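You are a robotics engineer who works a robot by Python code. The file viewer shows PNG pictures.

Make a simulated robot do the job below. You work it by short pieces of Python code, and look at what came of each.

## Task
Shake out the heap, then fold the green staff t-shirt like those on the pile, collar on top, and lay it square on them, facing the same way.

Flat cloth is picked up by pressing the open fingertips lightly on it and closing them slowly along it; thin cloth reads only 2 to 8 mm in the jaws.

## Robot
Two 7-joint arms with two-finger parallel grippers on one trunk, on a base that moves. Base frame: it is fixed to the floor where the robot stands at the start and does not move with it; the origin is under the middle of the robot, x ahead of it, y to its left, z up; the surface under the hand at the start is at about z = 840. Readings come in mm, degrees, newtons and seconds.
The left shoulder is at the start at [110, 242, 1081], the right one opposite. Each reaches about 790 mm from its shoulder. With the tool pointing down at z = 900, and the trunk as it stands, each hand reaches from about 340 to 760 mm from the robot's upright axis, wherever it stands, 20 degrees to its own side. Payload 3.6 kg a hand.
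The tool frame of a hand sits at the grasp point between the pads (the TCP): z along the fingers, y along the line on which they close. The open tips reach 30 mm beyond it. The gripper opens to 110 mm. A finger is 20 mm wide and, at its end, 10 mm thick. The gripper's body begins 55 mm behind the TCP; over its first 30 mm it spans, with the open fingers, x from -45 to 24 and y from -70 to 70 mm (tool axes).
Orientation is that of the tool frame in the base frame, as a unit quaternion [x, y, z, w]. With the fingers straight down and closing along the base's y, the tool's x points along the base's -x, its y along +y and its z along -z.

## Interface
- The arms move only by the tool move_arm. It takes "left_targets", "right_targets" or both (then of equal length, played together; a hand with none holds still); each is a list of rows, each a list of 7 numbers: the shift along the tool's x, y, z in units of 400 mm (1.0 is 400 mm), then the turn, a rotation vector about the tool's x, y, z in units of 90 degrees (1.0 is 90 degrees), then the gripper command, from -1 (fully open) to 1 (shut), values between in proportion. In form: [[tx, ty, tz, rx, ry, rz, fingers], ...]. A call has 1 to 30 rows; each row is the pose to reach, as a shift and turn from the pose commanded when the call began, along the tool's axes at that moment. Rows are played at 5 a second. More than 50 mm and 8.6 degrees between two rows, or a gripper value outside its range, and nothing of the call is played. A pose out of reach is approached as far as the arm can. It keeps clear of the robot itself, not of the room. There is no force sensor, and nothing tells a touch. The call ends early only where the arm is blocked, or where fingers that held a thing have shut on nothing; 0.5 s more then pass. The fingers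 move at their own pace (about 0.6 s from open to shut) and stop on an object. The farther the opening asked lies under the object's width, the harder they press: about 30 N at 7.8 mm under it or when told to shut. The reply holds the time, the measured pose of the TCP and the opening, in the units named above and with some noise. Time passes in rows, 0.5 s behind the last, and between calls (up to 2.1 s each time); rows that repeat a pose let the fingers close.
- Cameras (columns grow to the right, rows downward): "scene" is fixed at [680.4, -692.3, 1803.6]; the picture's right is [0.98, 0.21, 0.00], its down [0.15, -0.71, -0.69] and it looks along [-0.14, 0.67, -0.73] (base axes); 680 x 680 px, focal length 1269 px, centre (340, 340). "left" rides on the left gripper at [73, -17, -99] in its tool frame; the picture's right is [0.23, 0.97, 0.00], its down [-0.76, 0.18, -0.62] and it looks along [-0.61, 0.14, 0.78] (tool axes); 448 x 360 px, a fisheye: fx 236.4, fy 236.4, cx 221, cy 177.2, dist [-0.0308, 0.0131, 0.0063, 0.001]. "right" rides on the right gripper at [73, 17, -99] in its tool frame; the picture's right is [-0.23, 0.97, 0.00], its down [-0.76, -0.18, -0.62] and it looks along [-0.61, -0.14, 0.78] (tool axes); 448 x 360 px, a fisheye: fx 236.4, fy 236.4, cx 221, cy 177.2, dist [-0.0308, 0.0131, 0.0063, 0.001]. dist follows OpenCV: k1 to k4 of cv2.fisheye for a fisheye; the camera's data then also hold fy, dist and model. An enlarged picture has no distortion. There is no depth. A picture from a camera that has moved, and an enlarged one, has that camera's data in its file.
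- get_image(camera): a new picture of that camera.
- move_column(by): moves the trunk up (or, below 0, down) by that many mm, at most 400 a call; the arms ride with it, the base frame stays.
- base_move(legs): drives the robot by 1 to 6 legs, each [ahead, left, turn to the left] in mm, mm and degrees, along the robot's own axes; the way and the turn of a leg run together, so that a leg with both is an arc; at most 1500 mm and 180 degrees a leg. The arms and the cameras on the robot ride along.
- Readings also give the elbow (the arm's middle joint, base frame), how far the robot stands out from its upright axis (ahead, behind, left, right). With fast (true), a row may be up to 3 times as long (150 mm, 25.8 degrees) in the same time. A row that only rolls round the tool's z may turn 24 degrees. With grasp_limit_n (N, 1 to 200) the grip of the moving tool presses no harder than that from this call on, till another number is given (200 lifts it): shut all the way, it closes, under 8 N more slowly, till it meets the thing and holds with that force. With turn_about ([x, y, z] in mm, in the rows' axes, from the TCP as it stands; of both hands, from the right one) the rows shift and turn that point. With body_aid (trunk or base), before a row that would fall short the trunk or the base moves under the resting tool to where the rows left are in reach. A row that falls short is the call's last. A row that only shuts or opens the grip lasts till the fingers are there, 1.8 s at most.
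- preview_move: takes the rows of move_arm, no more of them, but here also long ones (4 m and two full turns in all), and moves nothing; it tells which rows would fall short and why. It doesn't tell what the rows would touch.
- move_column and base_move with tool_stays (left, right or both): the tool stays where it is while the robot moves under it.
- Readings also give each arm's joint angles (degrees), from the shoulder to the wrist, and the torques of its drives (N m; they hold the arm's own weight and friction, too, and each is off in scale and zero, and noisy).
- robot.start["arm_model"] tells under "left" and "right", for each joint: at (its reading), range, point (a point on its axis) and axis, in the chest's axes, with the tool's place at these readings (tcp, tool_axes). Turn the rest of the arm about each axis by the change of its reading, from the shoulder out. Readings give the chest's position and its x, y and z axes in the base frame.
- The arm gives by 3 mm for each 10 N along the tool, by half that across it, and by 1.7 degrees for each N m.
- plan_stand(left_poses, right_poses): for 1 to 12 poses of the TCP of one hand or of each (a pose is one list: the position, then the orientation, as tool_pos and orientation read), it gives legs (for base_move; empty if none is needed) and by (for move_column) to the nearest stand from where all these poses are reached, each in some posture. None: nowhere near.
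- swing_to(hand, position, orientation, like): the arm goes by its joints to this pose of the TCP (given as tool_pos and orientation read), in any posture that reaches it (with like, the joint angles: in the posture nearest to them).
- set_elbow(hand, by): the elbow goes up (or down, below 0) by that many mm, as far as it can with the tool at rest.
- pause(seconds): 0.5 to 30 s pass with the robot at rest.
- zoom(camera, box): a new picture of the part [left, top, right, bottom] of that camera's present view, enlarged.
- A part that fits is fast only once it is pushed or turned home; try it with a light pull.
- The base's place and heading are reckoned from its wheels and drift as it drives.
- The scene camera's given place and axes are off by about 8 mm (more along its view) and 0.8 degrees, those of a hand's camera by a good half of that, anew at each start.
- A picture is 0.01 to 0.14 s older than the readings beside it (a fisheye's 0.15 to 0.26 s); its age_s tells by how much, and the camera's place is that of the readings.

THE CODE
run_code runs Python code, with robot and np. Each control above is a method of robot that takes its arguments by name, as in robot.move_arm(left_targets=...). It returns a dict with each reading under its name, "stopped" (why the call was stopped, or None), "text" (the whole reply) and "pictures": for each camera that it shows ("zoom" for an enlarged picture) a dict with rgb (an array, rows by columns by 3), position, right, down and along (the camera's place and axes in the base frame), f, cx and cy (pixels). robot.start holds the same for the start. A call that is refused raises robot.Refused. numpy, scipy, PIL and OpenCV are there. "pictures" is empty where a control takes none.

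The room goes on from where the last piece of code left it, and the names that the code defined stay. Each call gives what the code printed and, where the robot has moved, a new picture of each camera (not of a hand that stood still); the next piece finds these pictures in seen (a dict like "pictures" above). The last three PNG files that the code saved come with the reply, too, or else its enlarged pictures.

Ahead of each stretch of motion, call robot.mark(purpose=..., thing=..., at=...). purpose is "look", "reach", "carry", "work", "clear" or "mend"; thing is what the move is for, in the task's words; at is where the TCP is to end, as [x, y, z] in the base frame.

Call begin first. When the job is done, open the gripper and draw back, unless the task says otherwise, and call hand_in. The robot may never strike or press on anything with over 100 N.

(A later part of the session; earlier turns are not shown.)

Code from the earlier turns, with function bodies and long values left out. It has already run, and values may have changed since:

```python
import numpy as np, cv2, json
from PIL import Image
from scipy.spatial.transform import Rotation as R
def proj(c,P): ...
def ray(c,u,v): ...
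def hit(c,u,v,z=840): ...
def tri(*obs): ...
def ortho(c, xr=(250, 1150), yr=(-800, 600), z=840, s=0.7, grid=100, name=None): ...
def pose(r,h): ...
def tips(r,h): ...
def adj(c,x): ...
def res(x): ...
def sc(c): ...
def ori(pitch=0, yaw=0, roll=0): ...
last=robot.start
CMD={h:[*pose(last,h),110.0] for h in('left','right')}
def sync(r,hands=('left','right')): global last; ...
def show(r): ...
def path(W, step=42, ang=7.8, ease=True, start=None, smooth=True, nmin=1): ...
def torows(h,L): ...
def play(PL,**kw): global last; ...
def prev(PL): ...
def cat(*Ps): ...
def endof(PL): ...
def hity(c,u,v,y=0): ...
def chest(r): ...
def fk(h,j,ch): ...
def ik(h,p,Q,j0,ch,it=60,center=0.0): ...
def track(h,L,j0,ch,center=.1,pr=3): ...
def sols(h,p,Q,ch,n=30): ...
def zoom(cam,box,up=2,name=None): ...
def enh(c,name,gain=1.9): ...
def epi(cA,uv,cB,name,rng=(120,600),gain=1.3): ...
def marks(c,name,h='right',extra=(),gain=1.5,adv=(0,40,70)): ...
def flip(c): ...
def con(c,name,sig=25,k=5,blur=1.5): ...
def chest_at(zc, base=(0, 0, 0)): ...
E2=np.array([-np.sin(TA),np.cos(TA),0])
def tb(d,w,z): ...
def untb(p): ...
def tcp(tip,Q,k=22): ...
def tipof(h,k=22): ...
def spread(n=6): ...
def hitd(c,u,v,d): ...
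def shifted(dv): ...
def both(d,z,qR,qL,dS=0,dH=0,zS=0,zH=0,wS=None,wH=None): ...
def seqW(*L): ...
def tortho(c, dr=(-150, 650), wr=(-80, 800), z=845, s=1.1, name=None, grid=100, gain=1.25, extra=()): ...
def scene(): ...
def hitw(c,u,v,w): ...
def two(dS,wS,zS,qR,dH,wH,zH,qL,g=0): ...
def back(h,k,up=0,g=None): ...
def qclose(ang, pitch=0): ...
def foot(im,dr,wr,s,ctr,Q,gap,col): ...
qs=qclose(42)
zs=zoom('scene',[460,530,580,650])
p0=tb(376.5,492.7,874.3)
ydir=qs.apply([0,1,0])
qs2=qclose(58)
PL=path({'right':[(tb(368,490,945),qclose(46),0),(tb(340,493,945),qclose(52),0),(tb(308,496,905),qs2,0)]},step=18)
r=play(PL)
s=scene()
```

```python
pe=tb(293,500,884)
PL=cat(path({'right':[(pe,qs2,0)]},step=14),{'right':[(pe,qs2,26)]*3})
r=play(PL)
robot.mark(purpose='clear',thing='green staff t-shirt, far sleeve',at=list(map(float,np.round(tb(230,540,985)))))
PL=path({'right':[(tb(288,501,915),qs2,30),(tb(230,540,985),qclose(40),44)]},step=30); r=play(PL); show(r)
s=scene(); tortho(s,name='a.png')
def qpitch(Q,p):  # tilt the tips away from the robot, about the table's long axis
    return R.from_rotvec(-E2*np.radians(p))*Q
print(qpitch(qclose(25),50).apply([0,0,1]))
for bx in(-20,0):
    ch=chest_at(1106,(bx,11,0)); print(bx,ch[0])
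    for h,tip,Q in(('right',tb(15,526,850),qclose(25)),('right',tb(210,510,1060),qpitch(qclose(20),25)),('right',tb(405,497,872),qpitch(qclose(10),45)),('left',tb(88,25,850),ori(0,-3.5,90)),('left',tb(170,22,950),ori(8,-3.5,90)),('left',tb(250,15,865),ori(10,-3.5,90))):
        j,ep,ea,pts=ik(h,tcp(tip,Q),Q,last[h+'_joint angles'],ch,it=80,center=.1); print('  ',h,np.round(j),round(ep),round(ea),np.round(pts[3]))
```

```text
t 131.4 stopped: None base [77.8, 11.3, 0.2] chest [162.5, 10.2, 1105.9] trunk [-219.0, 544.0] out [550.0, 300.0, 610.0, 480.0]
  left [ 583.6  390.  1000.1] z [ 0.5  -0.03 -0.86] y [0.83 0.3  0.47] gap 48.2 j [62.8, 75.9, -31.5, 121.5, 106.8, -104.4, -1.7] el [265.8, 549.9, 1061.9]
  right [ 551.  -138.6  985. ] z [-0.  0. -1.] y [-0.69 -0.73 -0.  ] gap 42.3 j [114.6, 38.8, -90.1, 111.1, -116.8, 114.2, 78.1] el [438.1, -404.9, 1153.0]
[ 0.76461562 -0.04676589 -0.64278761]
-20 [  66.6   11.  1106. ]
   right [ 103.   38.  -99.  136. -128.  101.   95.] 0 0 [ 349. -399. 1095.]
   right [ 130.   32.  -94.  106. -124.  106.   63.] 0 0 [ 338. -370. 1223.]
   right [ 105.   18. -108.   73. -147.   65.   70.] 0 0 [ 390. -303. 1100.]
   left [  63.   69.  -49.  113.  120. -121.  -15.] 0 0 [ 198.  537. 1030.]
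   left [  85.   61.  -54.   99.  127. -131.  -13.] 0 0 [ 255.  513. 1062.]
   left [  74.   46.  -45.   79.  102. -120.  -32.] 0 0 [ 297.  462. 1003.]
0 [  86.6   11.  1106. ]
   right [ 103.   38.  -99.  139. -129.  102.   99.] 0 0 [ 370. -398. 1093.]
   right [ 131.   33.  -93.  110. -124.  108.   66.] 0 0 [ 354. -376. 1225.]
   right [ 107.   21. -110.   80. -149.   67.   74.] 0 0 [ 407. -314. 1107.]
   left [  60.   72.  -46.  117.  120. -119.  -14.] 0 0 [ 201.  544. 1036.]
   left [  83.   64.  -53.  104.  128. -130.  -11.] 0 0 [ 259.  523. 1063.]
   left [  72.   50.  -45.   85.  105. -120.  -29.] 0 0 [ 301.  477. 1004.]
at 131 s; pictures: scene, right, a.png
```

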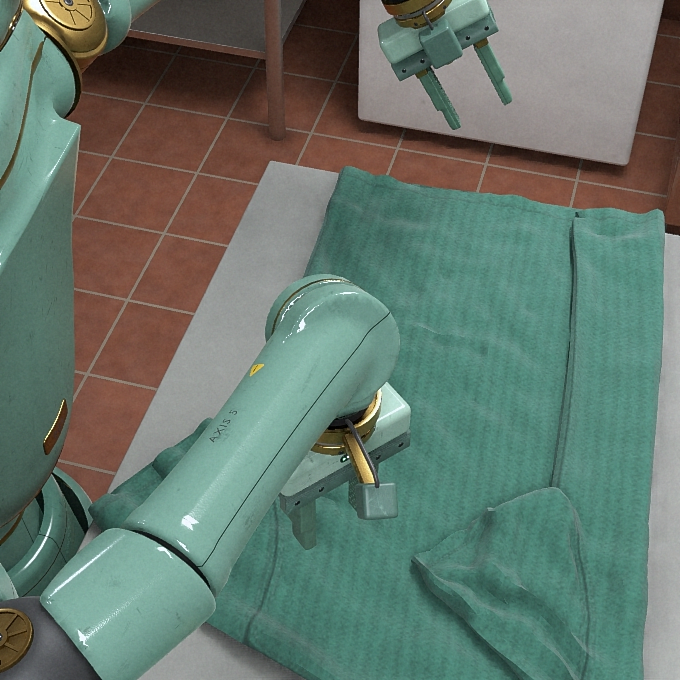

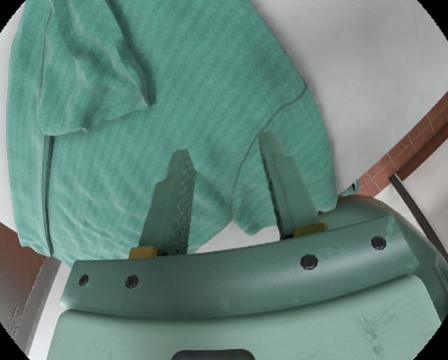

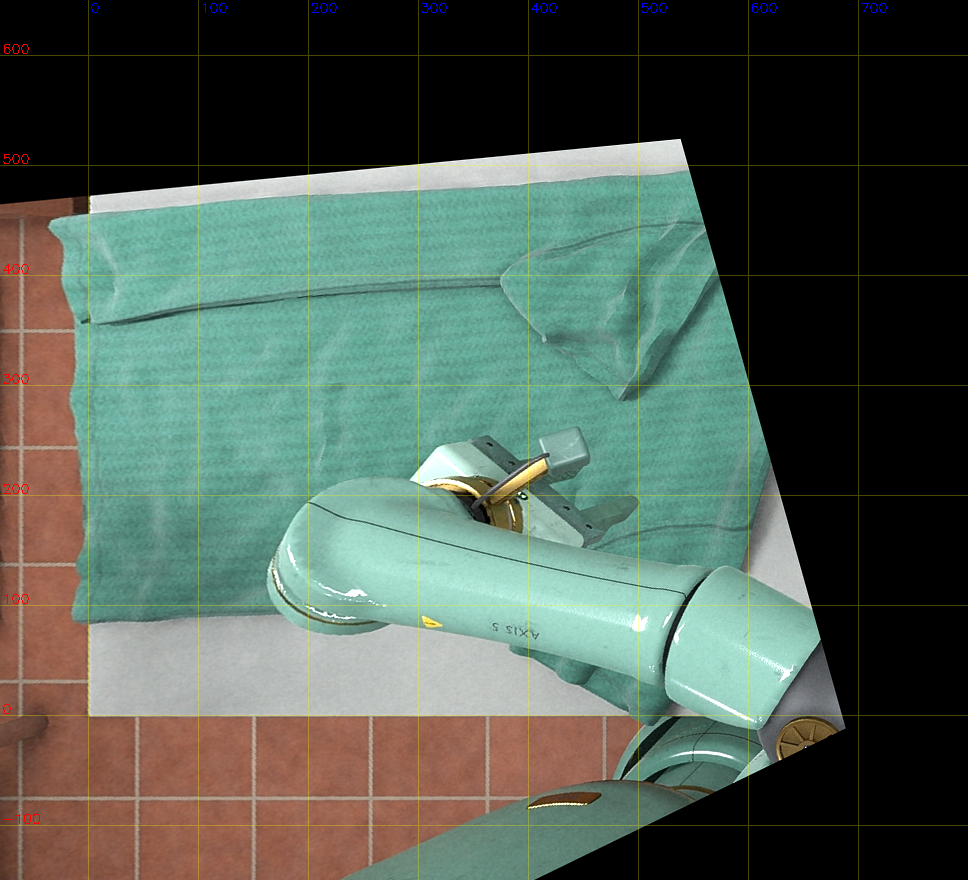

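```python
robot.mark(purpose='reach',thing='green staff t-shirt, near cuff and near hem corner',at=list(map(float,np.round(tb(18,524,872)))))
r=robot.base_move(legs=[[-105,0,0]]); sync(r); show(r)
qRn,qLn=qclose(25),ori(0,-3.5,90)
W={'right':[(tb(30,526,935),qRn,46),(tb(18,524,900),qRn,46)],'left':[(tb(94,22,940),qLn,46),(tb(91,24,900),qLn,46)]}
PL=path(W,step=32); rr=prev(PL)
if 'every row' in rr['text']:
    r=play(PL); show(r)
    zr=zoom('right',[130,40,330,240],name='a.png'); zl=zoom('left',[120,30,320,230],name='b.png')
```

```text
t 133.0 stopped: None base [-25.1, 9.9, 0.0] chest [56.8, 9.8, 1105.8] trunk [-219.0, 544.0] out [550.0, 300.0, 610.0, 480.0]
  left [478.  390.  999.9] z [ 0.5  -0.03 -0.86] y [0.83 0.3  0.47] gap 48.2 j [62.8, 75.9, -31.5, 121.5, 106.8, -104.4, -1.7] el [159.9, 550.0, 1062.1]
  right [ 445.6 -138.6  984.7] z [-0.  0. -1.] y [-0.69 -0.73  0.  ] gap 42.3 j [114.6, 38.8, -90.1, 111.0, -116.8, 114.3, 78.1] el [331.9, -404.1, 1153.0]
7 rows: every row is in reach
t 135.0 stopped: None base [-25.1, 9.9, -0.1] chest [56.1, 10.0, 1106.1] trunk [-219.0, 544.0] out [530.0, 300.0, 600.0, 470.0]
  left [443.3 384.2 899.9] z [ 0.    0.01 -1.  ] y [ 1.   -0.06 -0.  ] gap 45.4 j [66.1, 66.8, -46.4, 110.4, 126.1, -129.2, -10.2] el [200.0, 530.0, 1032.1]
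  right [ 340.3 -110.   899.9] z [ 0. -0. -1.] y [-0.48 -0.88 -0.  ] gap 45.4 j [103.6, 37.6, -92.9, 133.5, -125.7, 106.6, 90.6] el [340.0, -399.1, 1101.9]
at 135 s; pictures: scene, right, left, a.png, b.png
```

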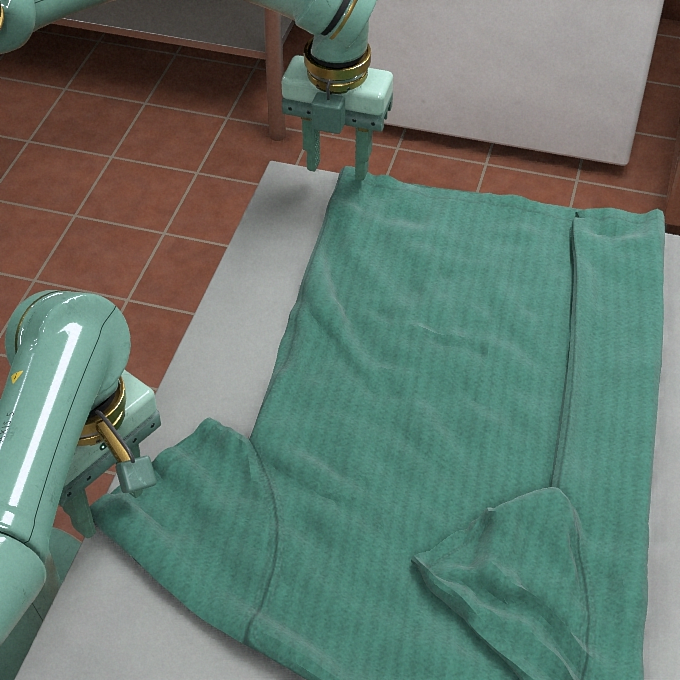

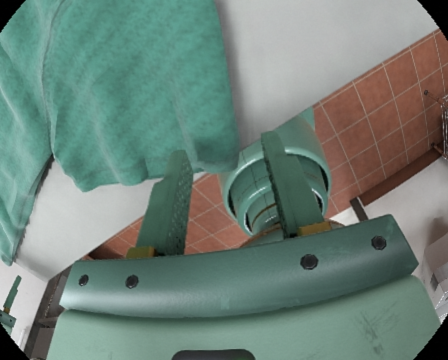

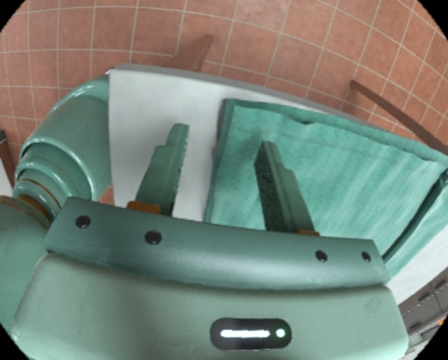

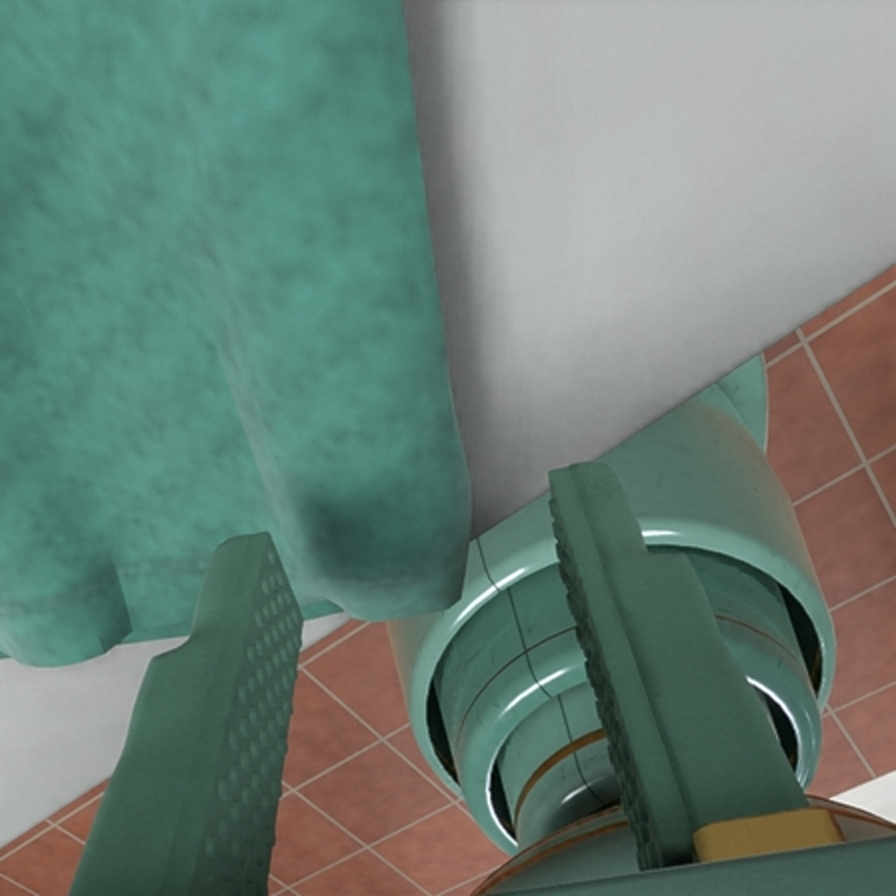

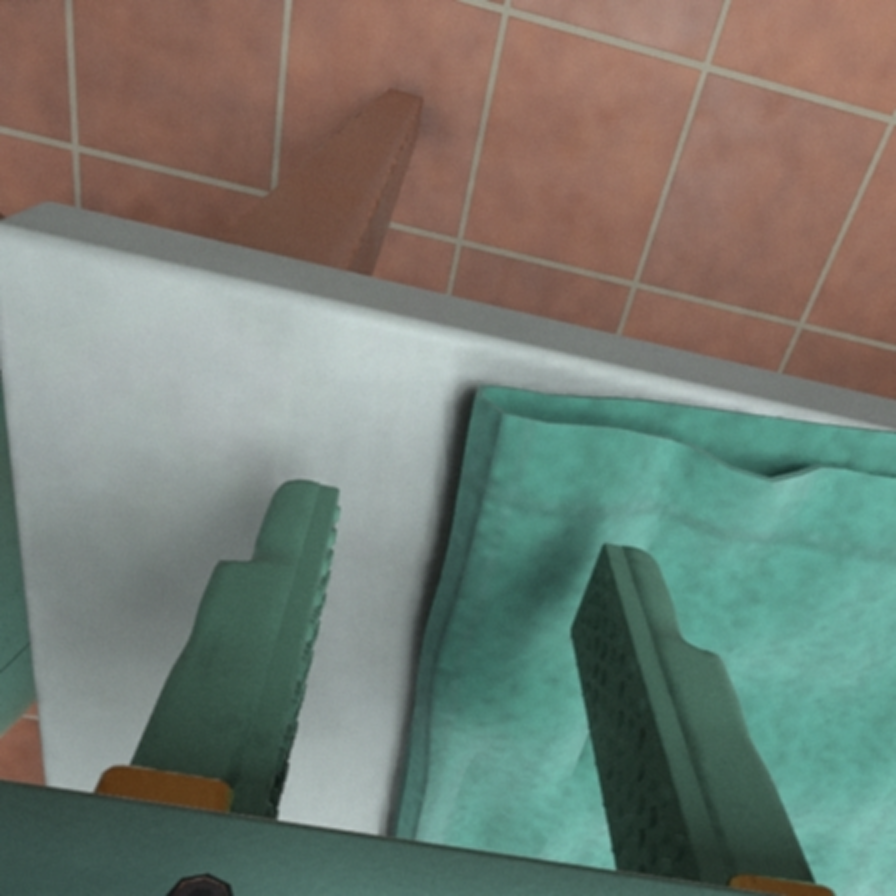

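```python
OFF={'right':np.array([-9,-1,0.]),'left':np.array([-2,1,0.])}
def land(c,h,half=70,z=845,s=3.2,p=None,Q=None,gap=None,gain=1.2):
    p_,Q_=pose(last,h); p=p_ if p is None else p; Q=Q_ if Q is None else Q; gap=gap or last[h+'_finger_gap']
    u=untb(p+Q.apply([0,0,30])); dr=(round(u[0])-half,round(u[0])+half); wr=(round(u[1])-half,round(u[1])+half)
    im=tortho(c,dr,wr,z=z,s=s,grid=20,gain=gain)
    for s_ in(-1,1):
        P=[untb(p+Q.apply(OFF[h]+[x,s_*(gap/2+t),30])) for x,t in((-10,0),(10,0),(10,10),(-10,10))]
        U=np.array([[(q[1]-wr[0])*s,(dr[1]-q[0])*s] for q in P]).astype(np.int32); cv2.polylines(im,[U],True,(255,0,0),2)
    return im
Image.fromarray(np.hstack([land(zl,'left'),land(zr,'right')])).save('a.png')
```

```text
at 135 s; pictures: a.png
```

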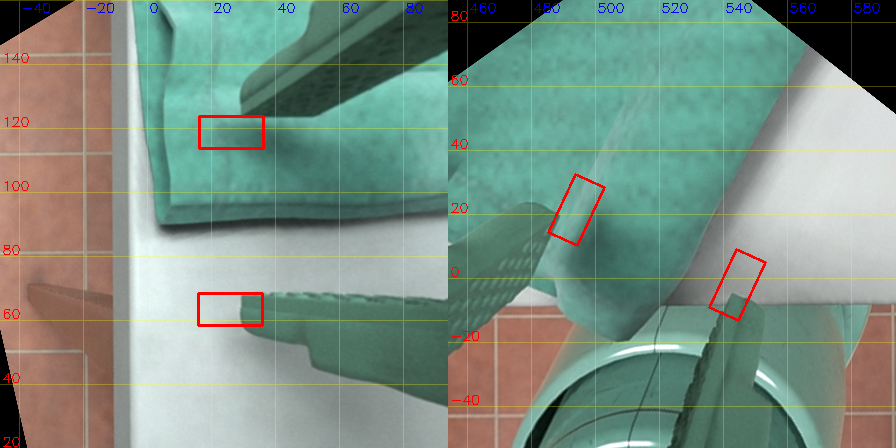

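```python
pR,pL=tb(19,524,871.5),tb(92,23,871.5)
PL=path({'right':[(pR,qRn,46)],'left':[(pL,qLn,46)]},step=10)
r=play(PL); print('lag',pose(r,'right')[0]-pR,pose(r,'left')[0]-pL)
def closing(h,p,Q,g0,n=7,bias=0):
    y=Q.apply([0,1,0]); return [(p+y*bias*(g0-g)/g0,Q,g) for g in list(np.linspace(g0,0,n+1)[1:])+[0]]
r=play({'right':closing('right',pR,qRn,46,bias=-4),'left':closing('left',pL,qLn,46,bias=4)}); show(r)
zr=zoom('right',[130,40,330,240],name='a.png'); zl=zoom('left',[120,30,320,230],name='b.png')
```

```text
lag [-0.67512645  0.28255662  0.4       ] [-0.52428505 -0.226434    1.8       ]
t 139.9 stopped: None base [-25.1, 9.9, 0.0] chest [55.8, 9.8, 1106.1] trunk [-219.0, 544.0] out [530.0, 300.0, 590.0, 470.0]
  left [448.6 384.9 873.3] z [-0.   -0.01 -1.  ] y [ 1.   -0.06  0.  ] gap 2.2 j [61.7, 65.4, -45.3, 108.3, 120.4, -124.8, -14.8] el [199.9, 527.0, 1019.0]
  right [ 343.2 -106.9  872. ] z [ 0.  0. -1.] y [-0.48 -0.88 -0.  ] gap 3.1 j [100.2, 36.9, -95.5, 132.1, -129.5, 104.1, 91.3] el [341.9, -396.1, 1085.0]
at 140 s; pictures: scene, right, left, a.png, b.png
```

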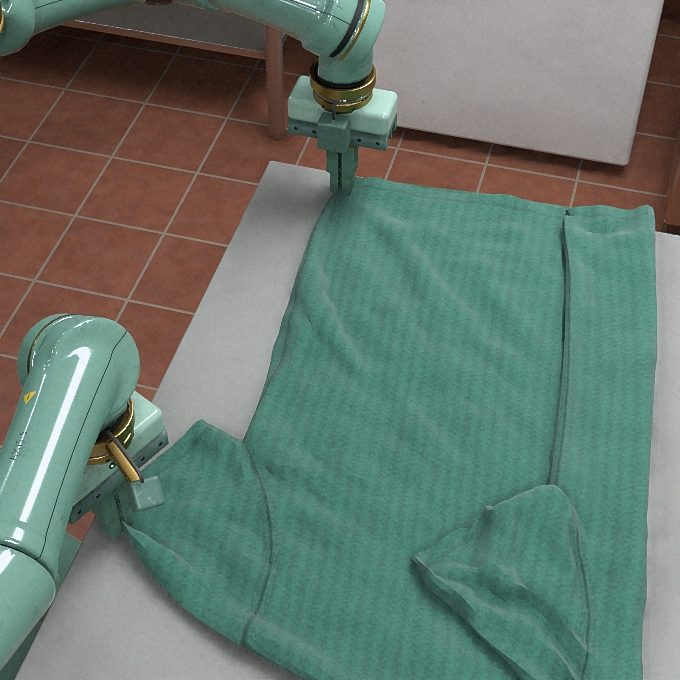

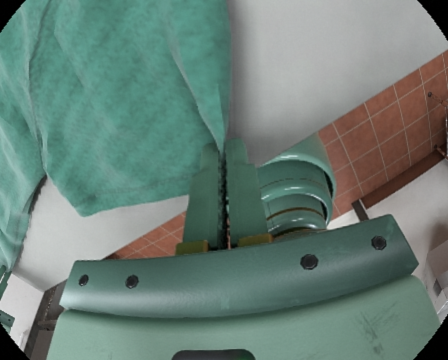

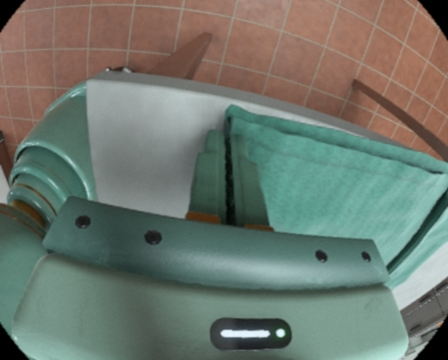

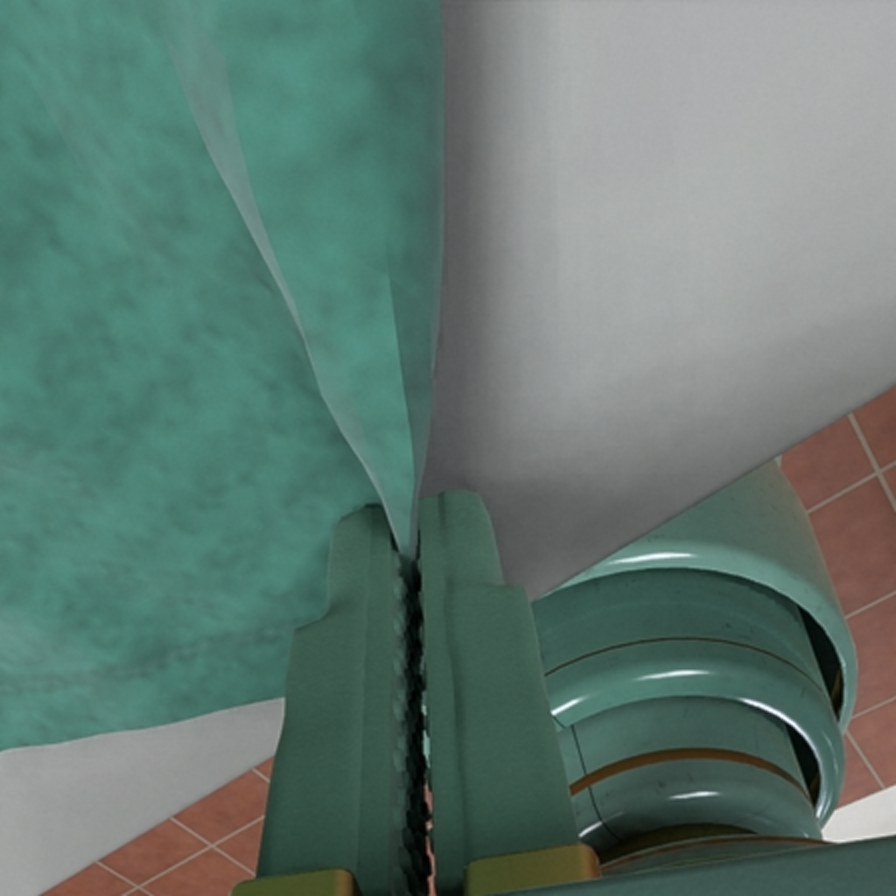

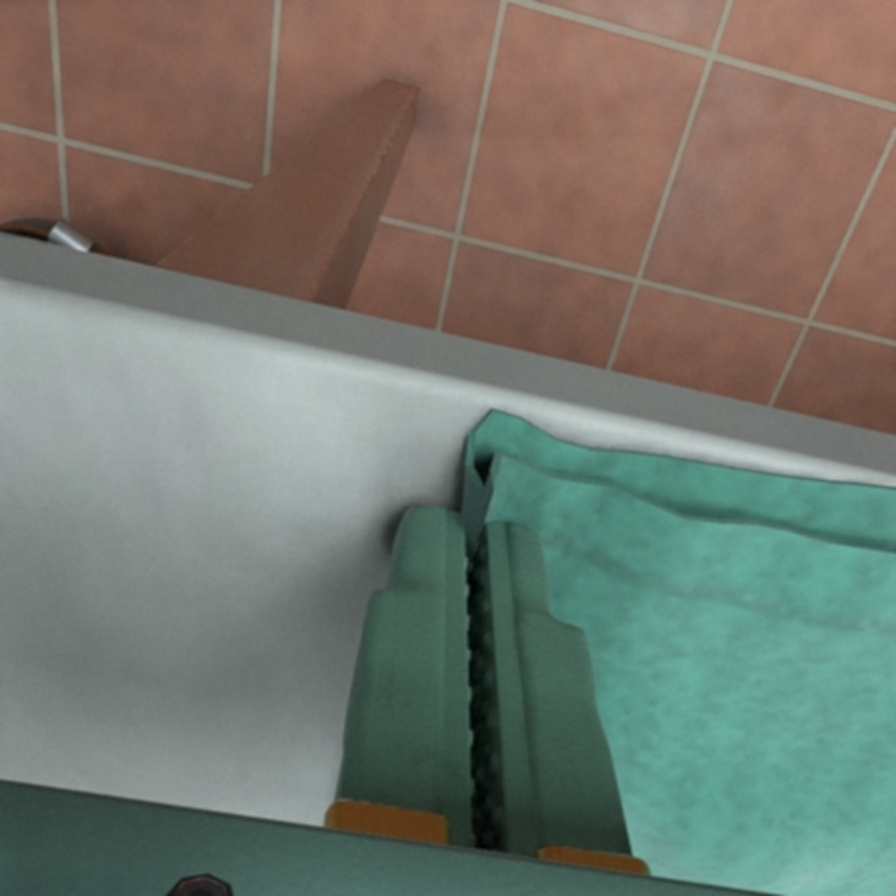

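```python
print(untb(tipof('left',25)),untb(tipof('right',25)))
def two2(dS,wS,zS,qR,dH,wH,zH,qL,g=0):
    return {'right':(tcp(tb(dS,wS,zS),qR,25),qR,g),'left':(tcp(tb(dH,wH,zH),qL,25),qL,g)}
W=seqW(two2(30,520,880,qRn,99,23,862,qLn),two2(95,516,942,qclose(18),108,22,878,qLn),two2(160,511,990,qclose(8),120,21,890,qLn))
PL=path(W,step=24,ang=5); rr=prev(PL)
robot.mark(purpose='work',thing='green staff t-shirt, fold the near side onto the back',at=list(map(float,np.round(tb(394,493,893)))))
if 'every row' in rr['text']:
    r=play(PL); show(r); s=scene(); tortho(s,name='a.png')
```

```text
[ 96.   23.  846.5] [ 20.69047305 520.37476885 846.5       ]
10 rows: every row is in reach
t 142.4 stopped: None base [-25.1, 9.9, -0.1] chest [56.1, 9.9, 1106.0] trunk [-219.0, 544.0] out [610.0, 300.0, 580.0, 440.0]
  left [472.8 385.3 915. ] z [-0.   -0.01 -1.  ] y [ 1.   -0.07 -0.  ] gap 2.2 j [72.3, 62.4, -48.9, 102.8, 128.7, -133.6, -10.4] el [225.0, 517.9, 1034.0]
  right [ 482.7 -106.1 1016. ] z [ 0.    0.01 -1.  ] y [-0.2  -0.98 -0.01] gap 3.1 j [120.1, 30.1, -93.2, 98.0, -112.3, 113.7, 42.0] el [347.9, -362.8, 1182.9]
at 142 s; pictures: scene, right, left, a.png
```

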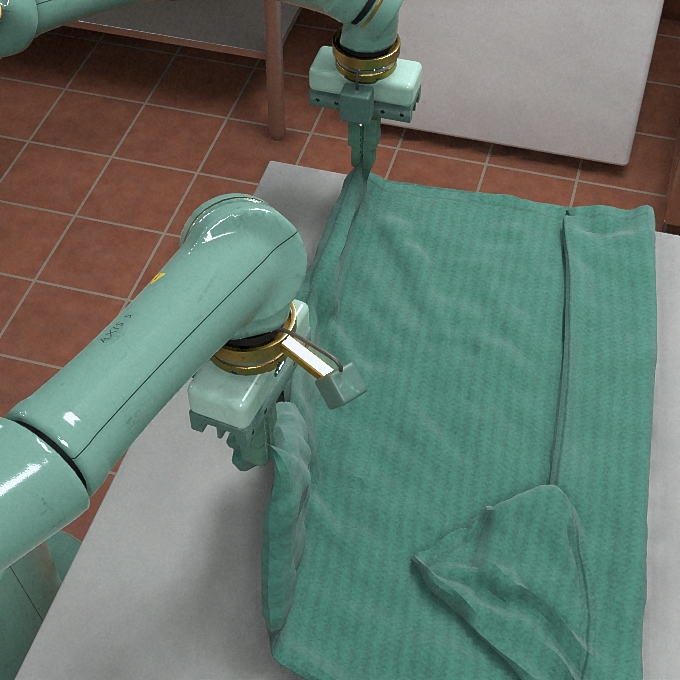

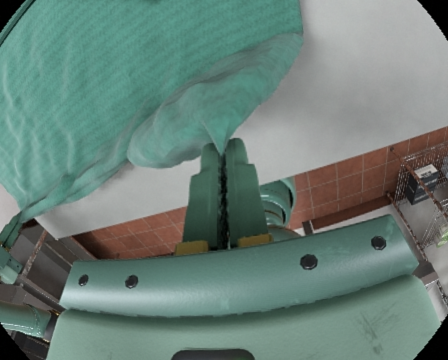

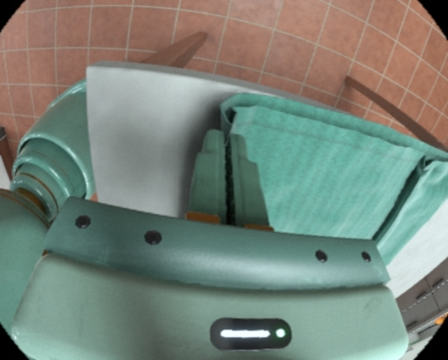

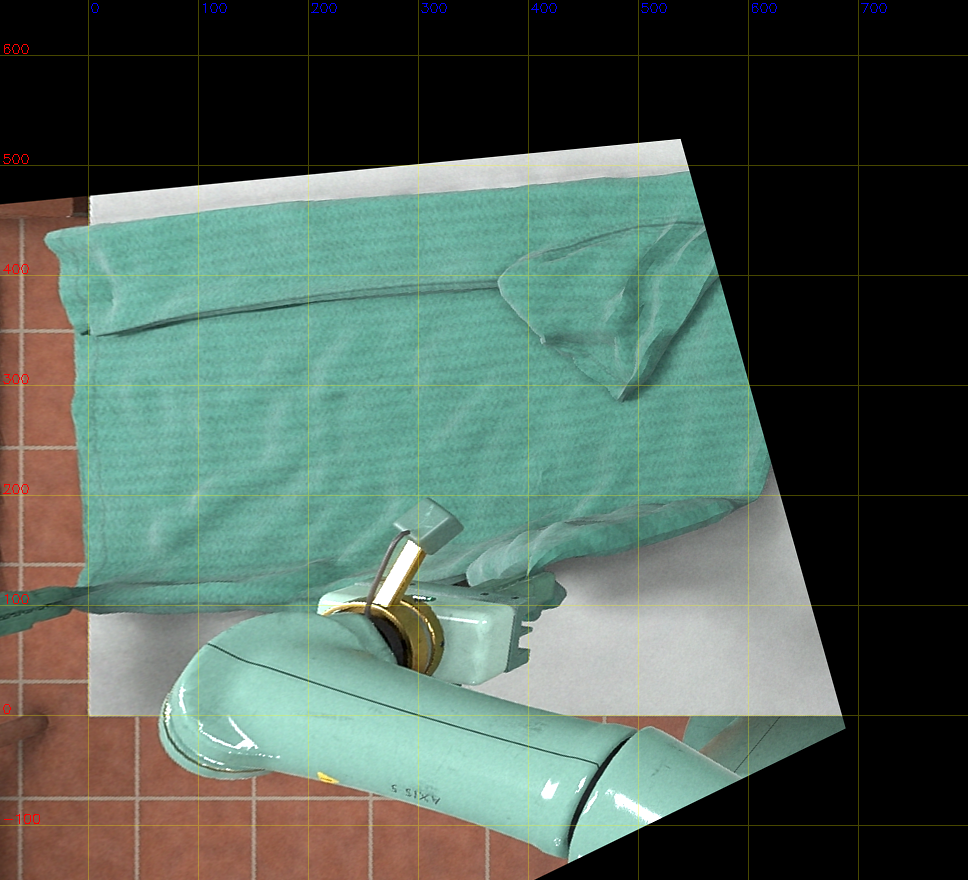

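```python
r=robot.base_move(legs=[[90,0,0]]); sync(r)
for h in CMD: CMD[h][2]=0
print(untb(tipof('left',25)),untb(tipof('right',25)))
W=seqW(two2(325,499,945,qclose(-8),222,17,880,qLn),two2(372,495,900,qclose(-18),230,15,870,qLn),two2(388,493,876,qclose(-22),233,14,862,qLn))
PL=path(W,step=22,ang=5); rr=prev(PL)
if 'every row' in rr['text']:
    r=play(PL); show(r); s=scene(); tortho(s,name='a.png'); zr=zoom('right',[60,0,380,240],name='b.png')
```

```text
[207.12601141  14.38697374 890.30024983] [248.10917259 504.29935133 990.80025004]
10 rows: every row is in reach
t 147.5 stopped: None base [62.5, 10.2, 0.1] chest [144.7, 10.3, 1106.0] trunk [-219.0, 544.0] out [750.0, 310.0, 570.0, 350.0]
  left [587.3 386.4 886.9] z [-0. -0. -1.] y [ 1.   -0.06 -0.  ] gap 2.2 j [69.8, 57.1, -47.8, 95.8, 121.7, -131.4, -15.8] el [329.2, 503.0, 1015.1]
  right [ 711.8 -101.7  901.2] z [ 0. -0. -1.] y [ 0.32 -0.95  0.  ] gap 3.1 j [107.6, 11.8, -102.2, 53.5, -111.1, 100.7, -8.8] el [474.9, -266.0, 1119.1]
at 148 s; pictures: scene, right, left, a.png, b.png
```

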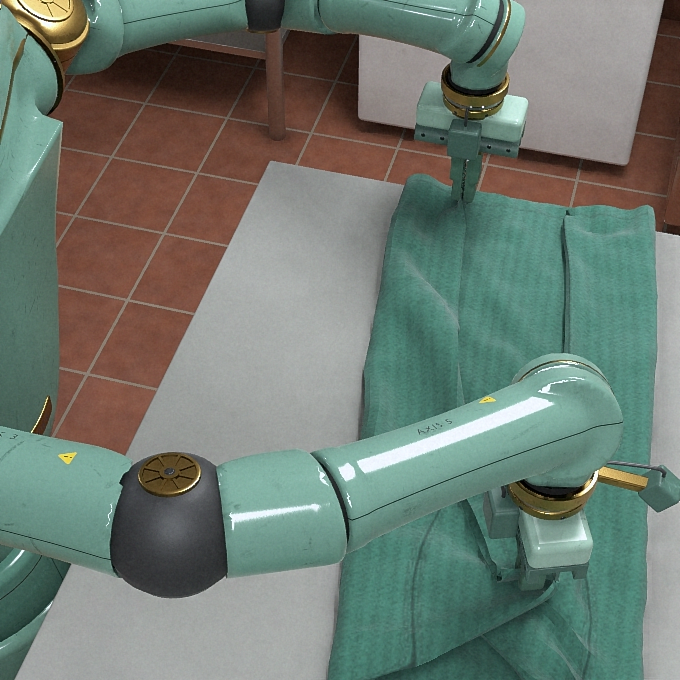

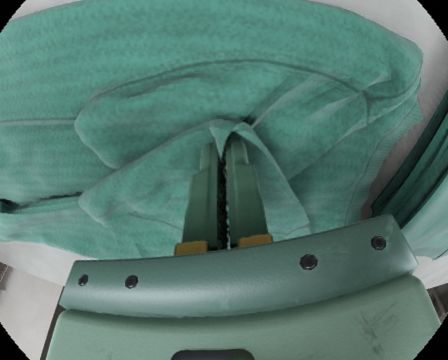

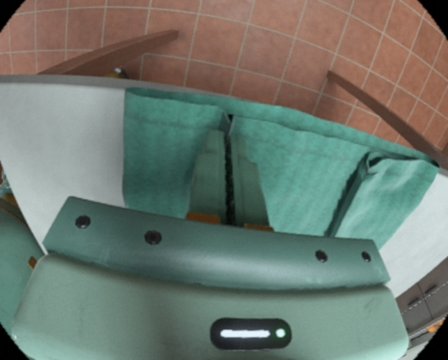

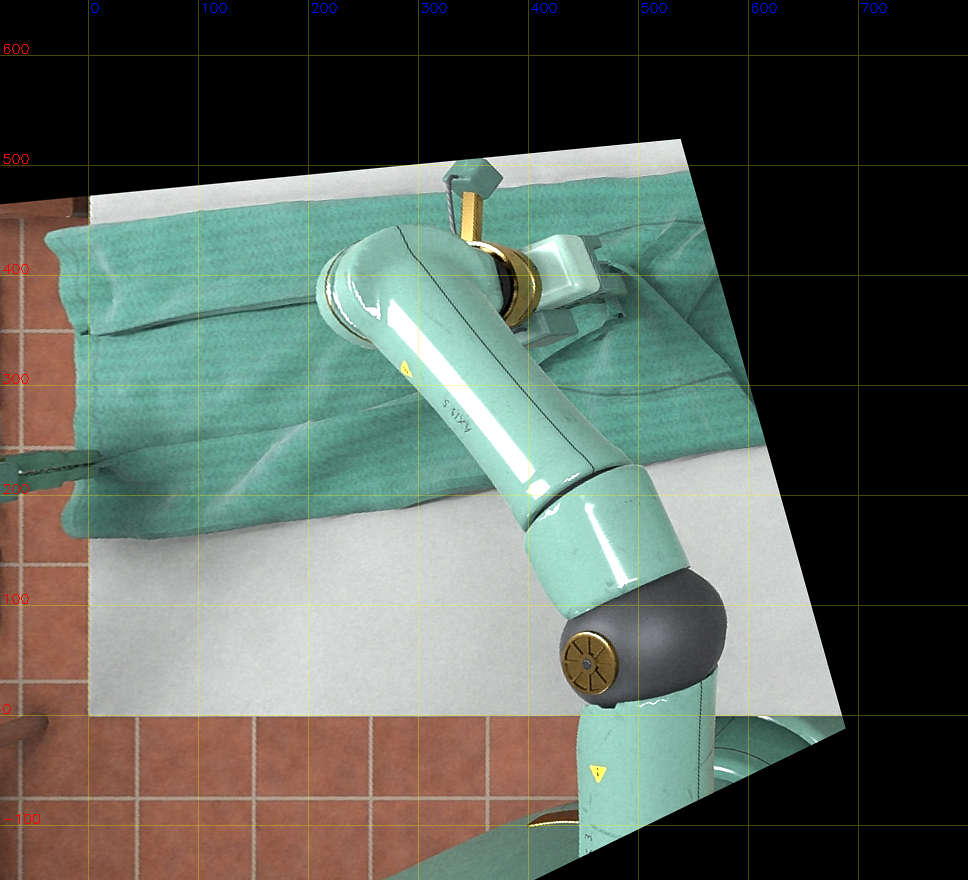

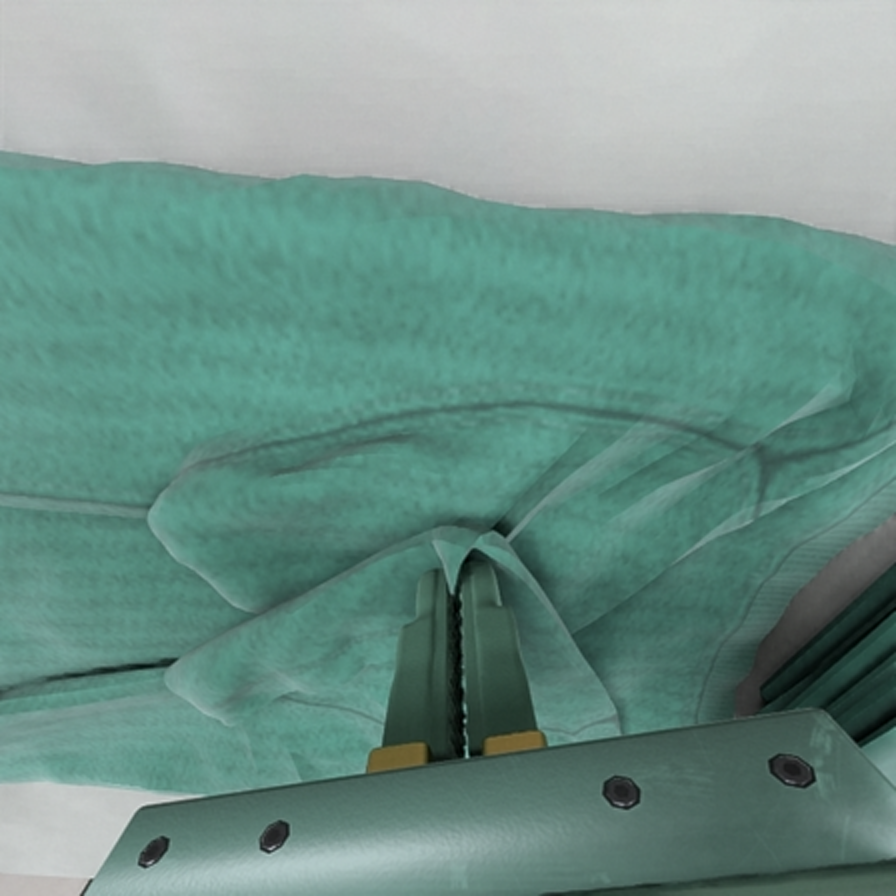

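```python
def rt(d,w,z,Q,g=0): return (tcp(tb(d,w,z),Q,25),Q,g)
robot.mark(purpose='mend',thing='green staff t-shirt, widen the near fold at the shoulder',at=list(map(float,np.round(tb(350,503,897)))))
PL=path({'right':[rt(310,502,950,qclose(-12)),rt(235,510,1008,qclose(-2)),rt(188,514,995,qclose(3))]},step=28,ang=5); rr=prev(PL)
r=play(PL); s=scene(); tortho(s,name='a.png');
```

```text
11 rows: every row is in reach
at 150 s; pictures: scene, right, a.png
```

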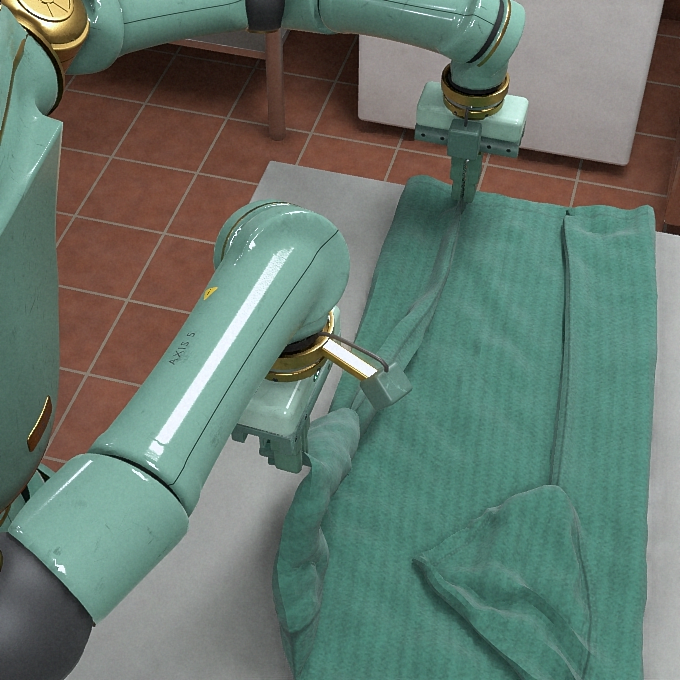

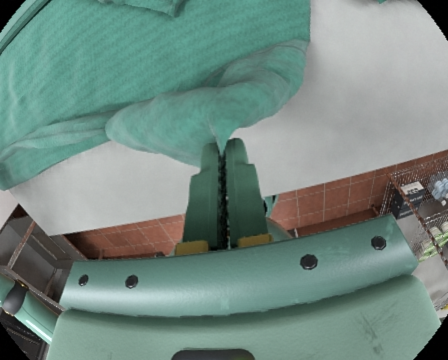

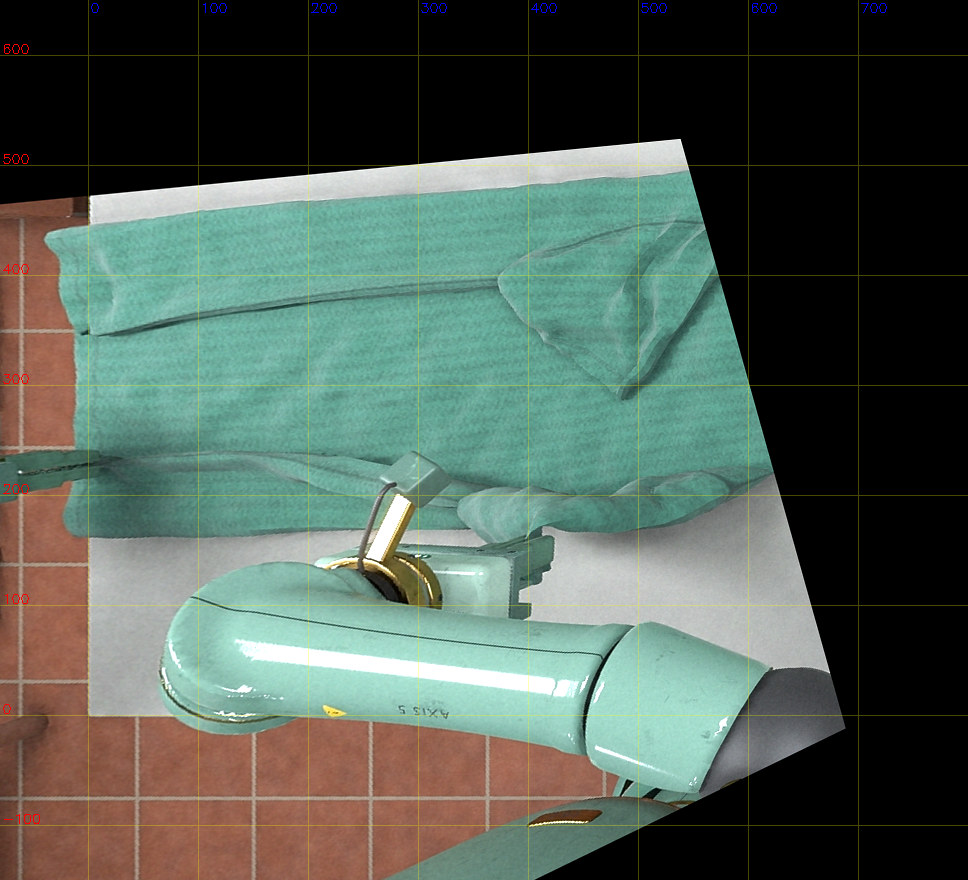

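```python
qe=qpitch(qclose(-22),-10)
PL=path({'right':[rt(255,508,955,qclose(-6)),rt(312,503,903,qpitch(qclose(-16),-6)),rt(338,500,876,qe)]},step=22,ang=5); rr=prev(PL)
robot.mark(purpose='work',thing='green staff t-shirt, lay the near sleeve on the back',at=list(map(float,np.round(PL['right'][-1][0]))))
if 'every row' in rr['text']:
    r=play(PL); show(r); s=scene(); tortho(s,name='a.png')
```

```text
10 rows: every row is in reach
t 153.0 stopped: None base [62.5, 10.2, 0.1] chest [144.9, 10.4, 1105.9] trunk [-219.0, 544.0] out [720.0, 310.0, 570.0, 370.0]
  left [587.5 386.4 887. ] z [-0. -0. -1.] y [ 1.   -0.06 -0.  ] gap 2.2 j [69.8, 57.1, -47.8, 95.8, 121.7, -131.4, -15.8] el [329.2, 503.0, 1015.1]
  right [ 666.3 -105.2  900.6] z [-0.17  0.01 -0.99] y [ 0.31 -0.95 -0.06] gap 3.1 j [108.6, 15.2, -103.8, 60.5, -106.5, 107.5, -9.4] el [471.9, -284.9, 1124.0]
at 153 s; pictures: scene, right, a.png
```

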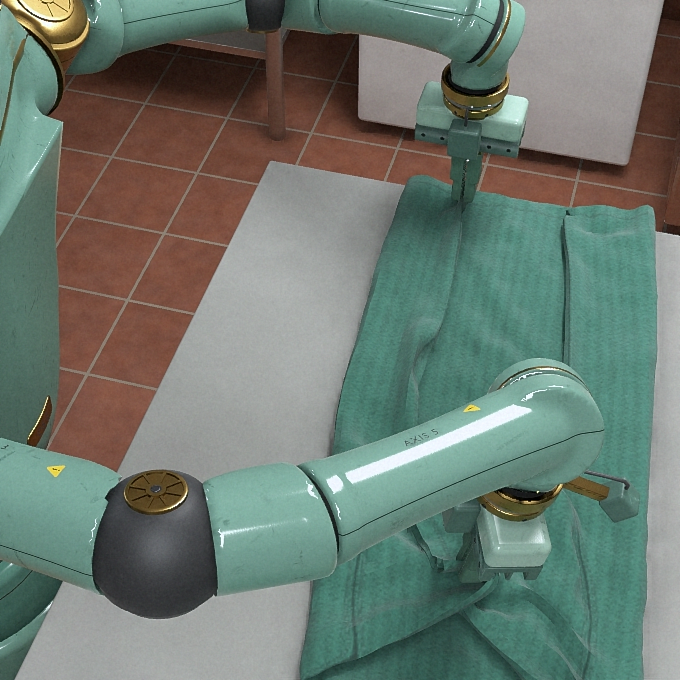

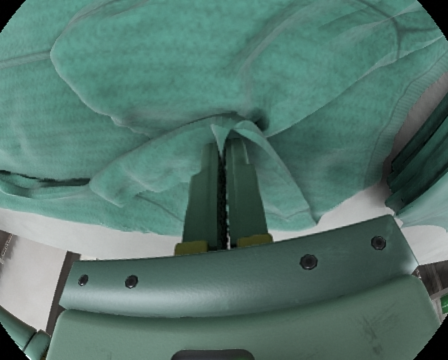

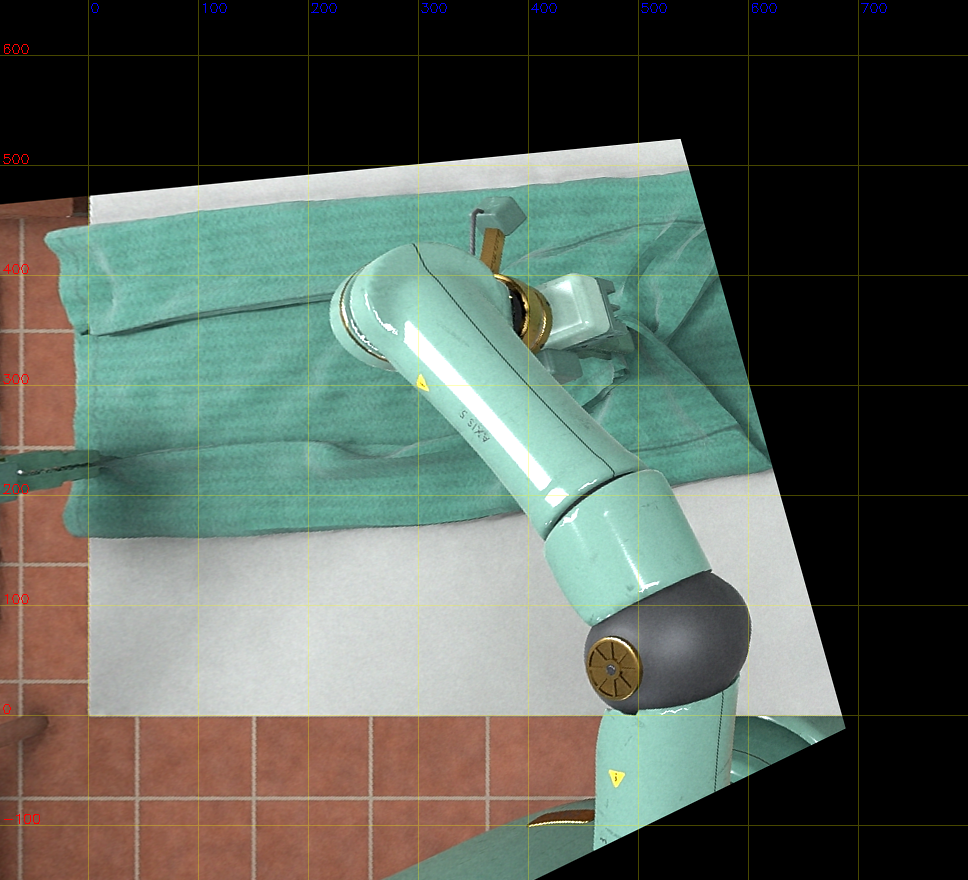

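```python
PL=path({'right':[rt(355,522,878,qe)],'left':[rt(238,10,860,qLn)]},step=10,ang=5); 
r=play(PL); show(r); s=scene(); tortho(s,name='a.png');
```

```text
t 154.3 stopped: None base [62.5, 10.2, 0.1] chest [144.9, 10.3, 1105.9] trunk [-219.0, 544.0] out [740.0, 310.0, 570.0, 370.0]
  left [592.6 389.7 885.3] z [-0. -0. -1.] y [ 1.   -0.06 -0.  ] gap 2.2 j [69.9, 56.4, -47.6, 94.1, 121.0, -131.4, -17.0] el [332.1, 500.0, 1012.9]
  right [ 682.3 -128.8  902.2] z [-0.17  0.01 -0.99] y [ 0.31 -0.95 -0.06] gap 3.1 j [108.8, 15.4, -105.1, 55.3, -106.1, 108.6, -15.2] el [472.0, -286.1, 1124.0]
at 154 s; pictures: scene, right, left, a.png
```

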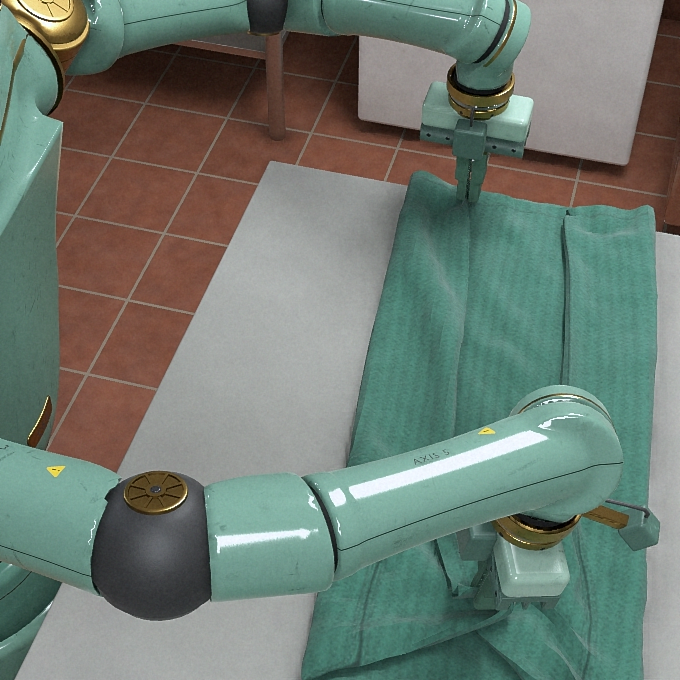

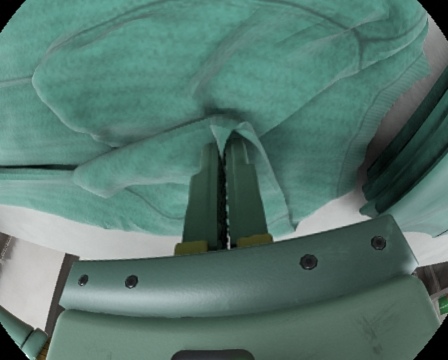

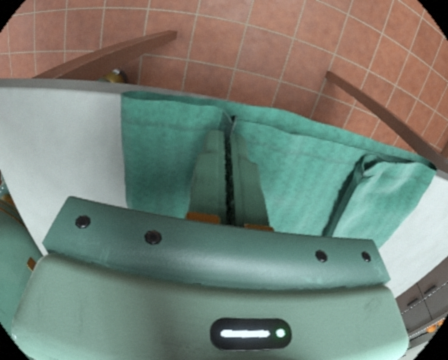

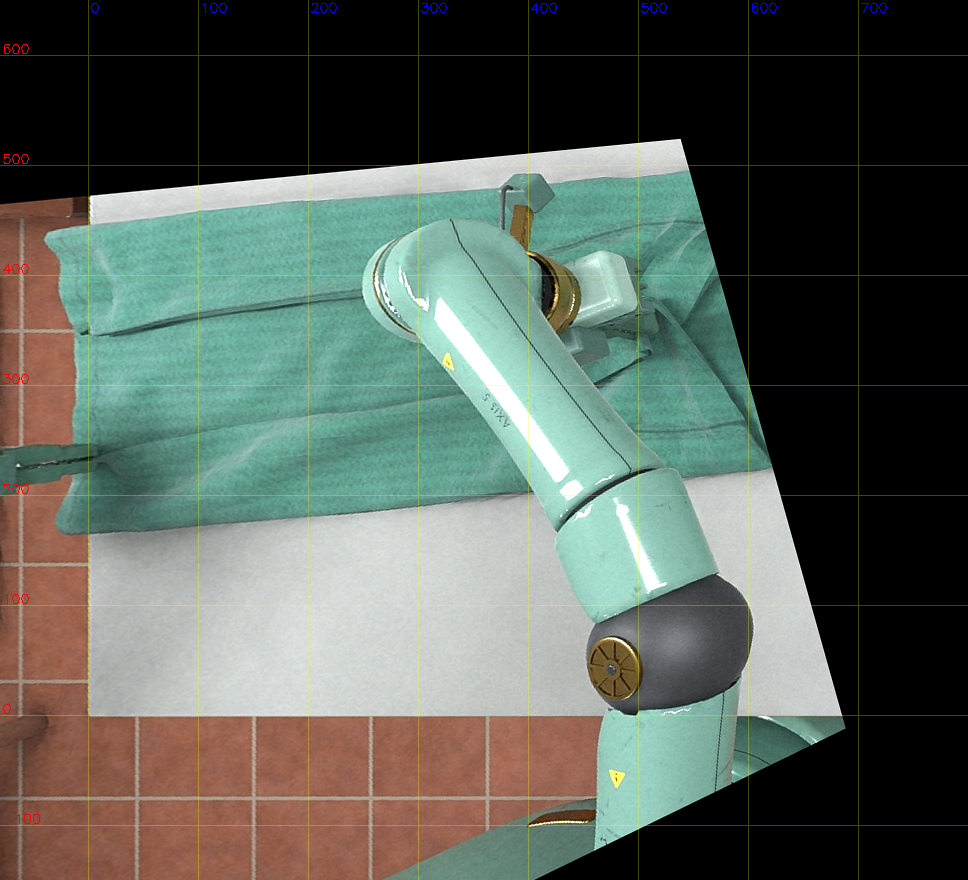

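```python
r=play({h:[(CMD[h][0],CMD[h][1],28)]*3 for h in CMD})
robot.mark(purpose='clear',thing='green staff t-shirt, near flap',at=list(map(float,np.round(tb(260,400,1000)))))
W={'right':[(tb(385,520,925),qe,34),(tb(340,470,990),qclose(-10),45),(tb(255,400,1000),qclose(0),50)],
   'left':[(tb(248,10,910),qLn,32),(tb(290,10,960),ori(0,-3.5,65),45),(tb(350,10,985),ori(0,-3.5,35),50)]}
PL=path(W,step=32); rr=prev(PL)
if 'every row' in rr['text']:
    r=play(PL); show(r); s=scene(); tortho(s,name='a.png')
    print('chest front',[np.round(hity(s,u,v,10)) for u,v in((61,125),(59,300),(58,400),(50,440),(35,470),(57,470),(68,520))])
```

```text
10 rows: every row is in reach
t 158.1 stopped: None base [62.5, 10.2, 0.1] chest [145.0, 10.3, 1105.9] trunk [-219.0, 544.0] out [700.0, 310.0, 480.0, 340.0]
  left [704.3 381.9 984.6] z [-0.  0. -1.] y [0.62 0.78 0.  ] gap 50.4 j [100.1, 37.2, -65.2, 54.2, 125.1, -136.3, 26.4] el [426.9, 420.0, 1100.0]
  right [ 5.8490e+02 -8.0000e-01  1.0001e+03] z [ 0.  0. -1.] y [-0.06 -1.   -0.  ] gap 50.1 j [118.8, 11.8, -94.9, 83.7, -110.0, 109.2, 39.6] el [464.8, -266.1, 1183.0]
chest front [array([ 309.,   10., 1198.]), array([ 273.,   10., 1000.]), array([246.,  10., 855.]), array([226.,  10., 787.]), array([199.,  10., 729.]), array([224.,  10., 736.]), array([221.,  10., 643.])]
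at 158 s; pictures: scene, right, left, a.png
```

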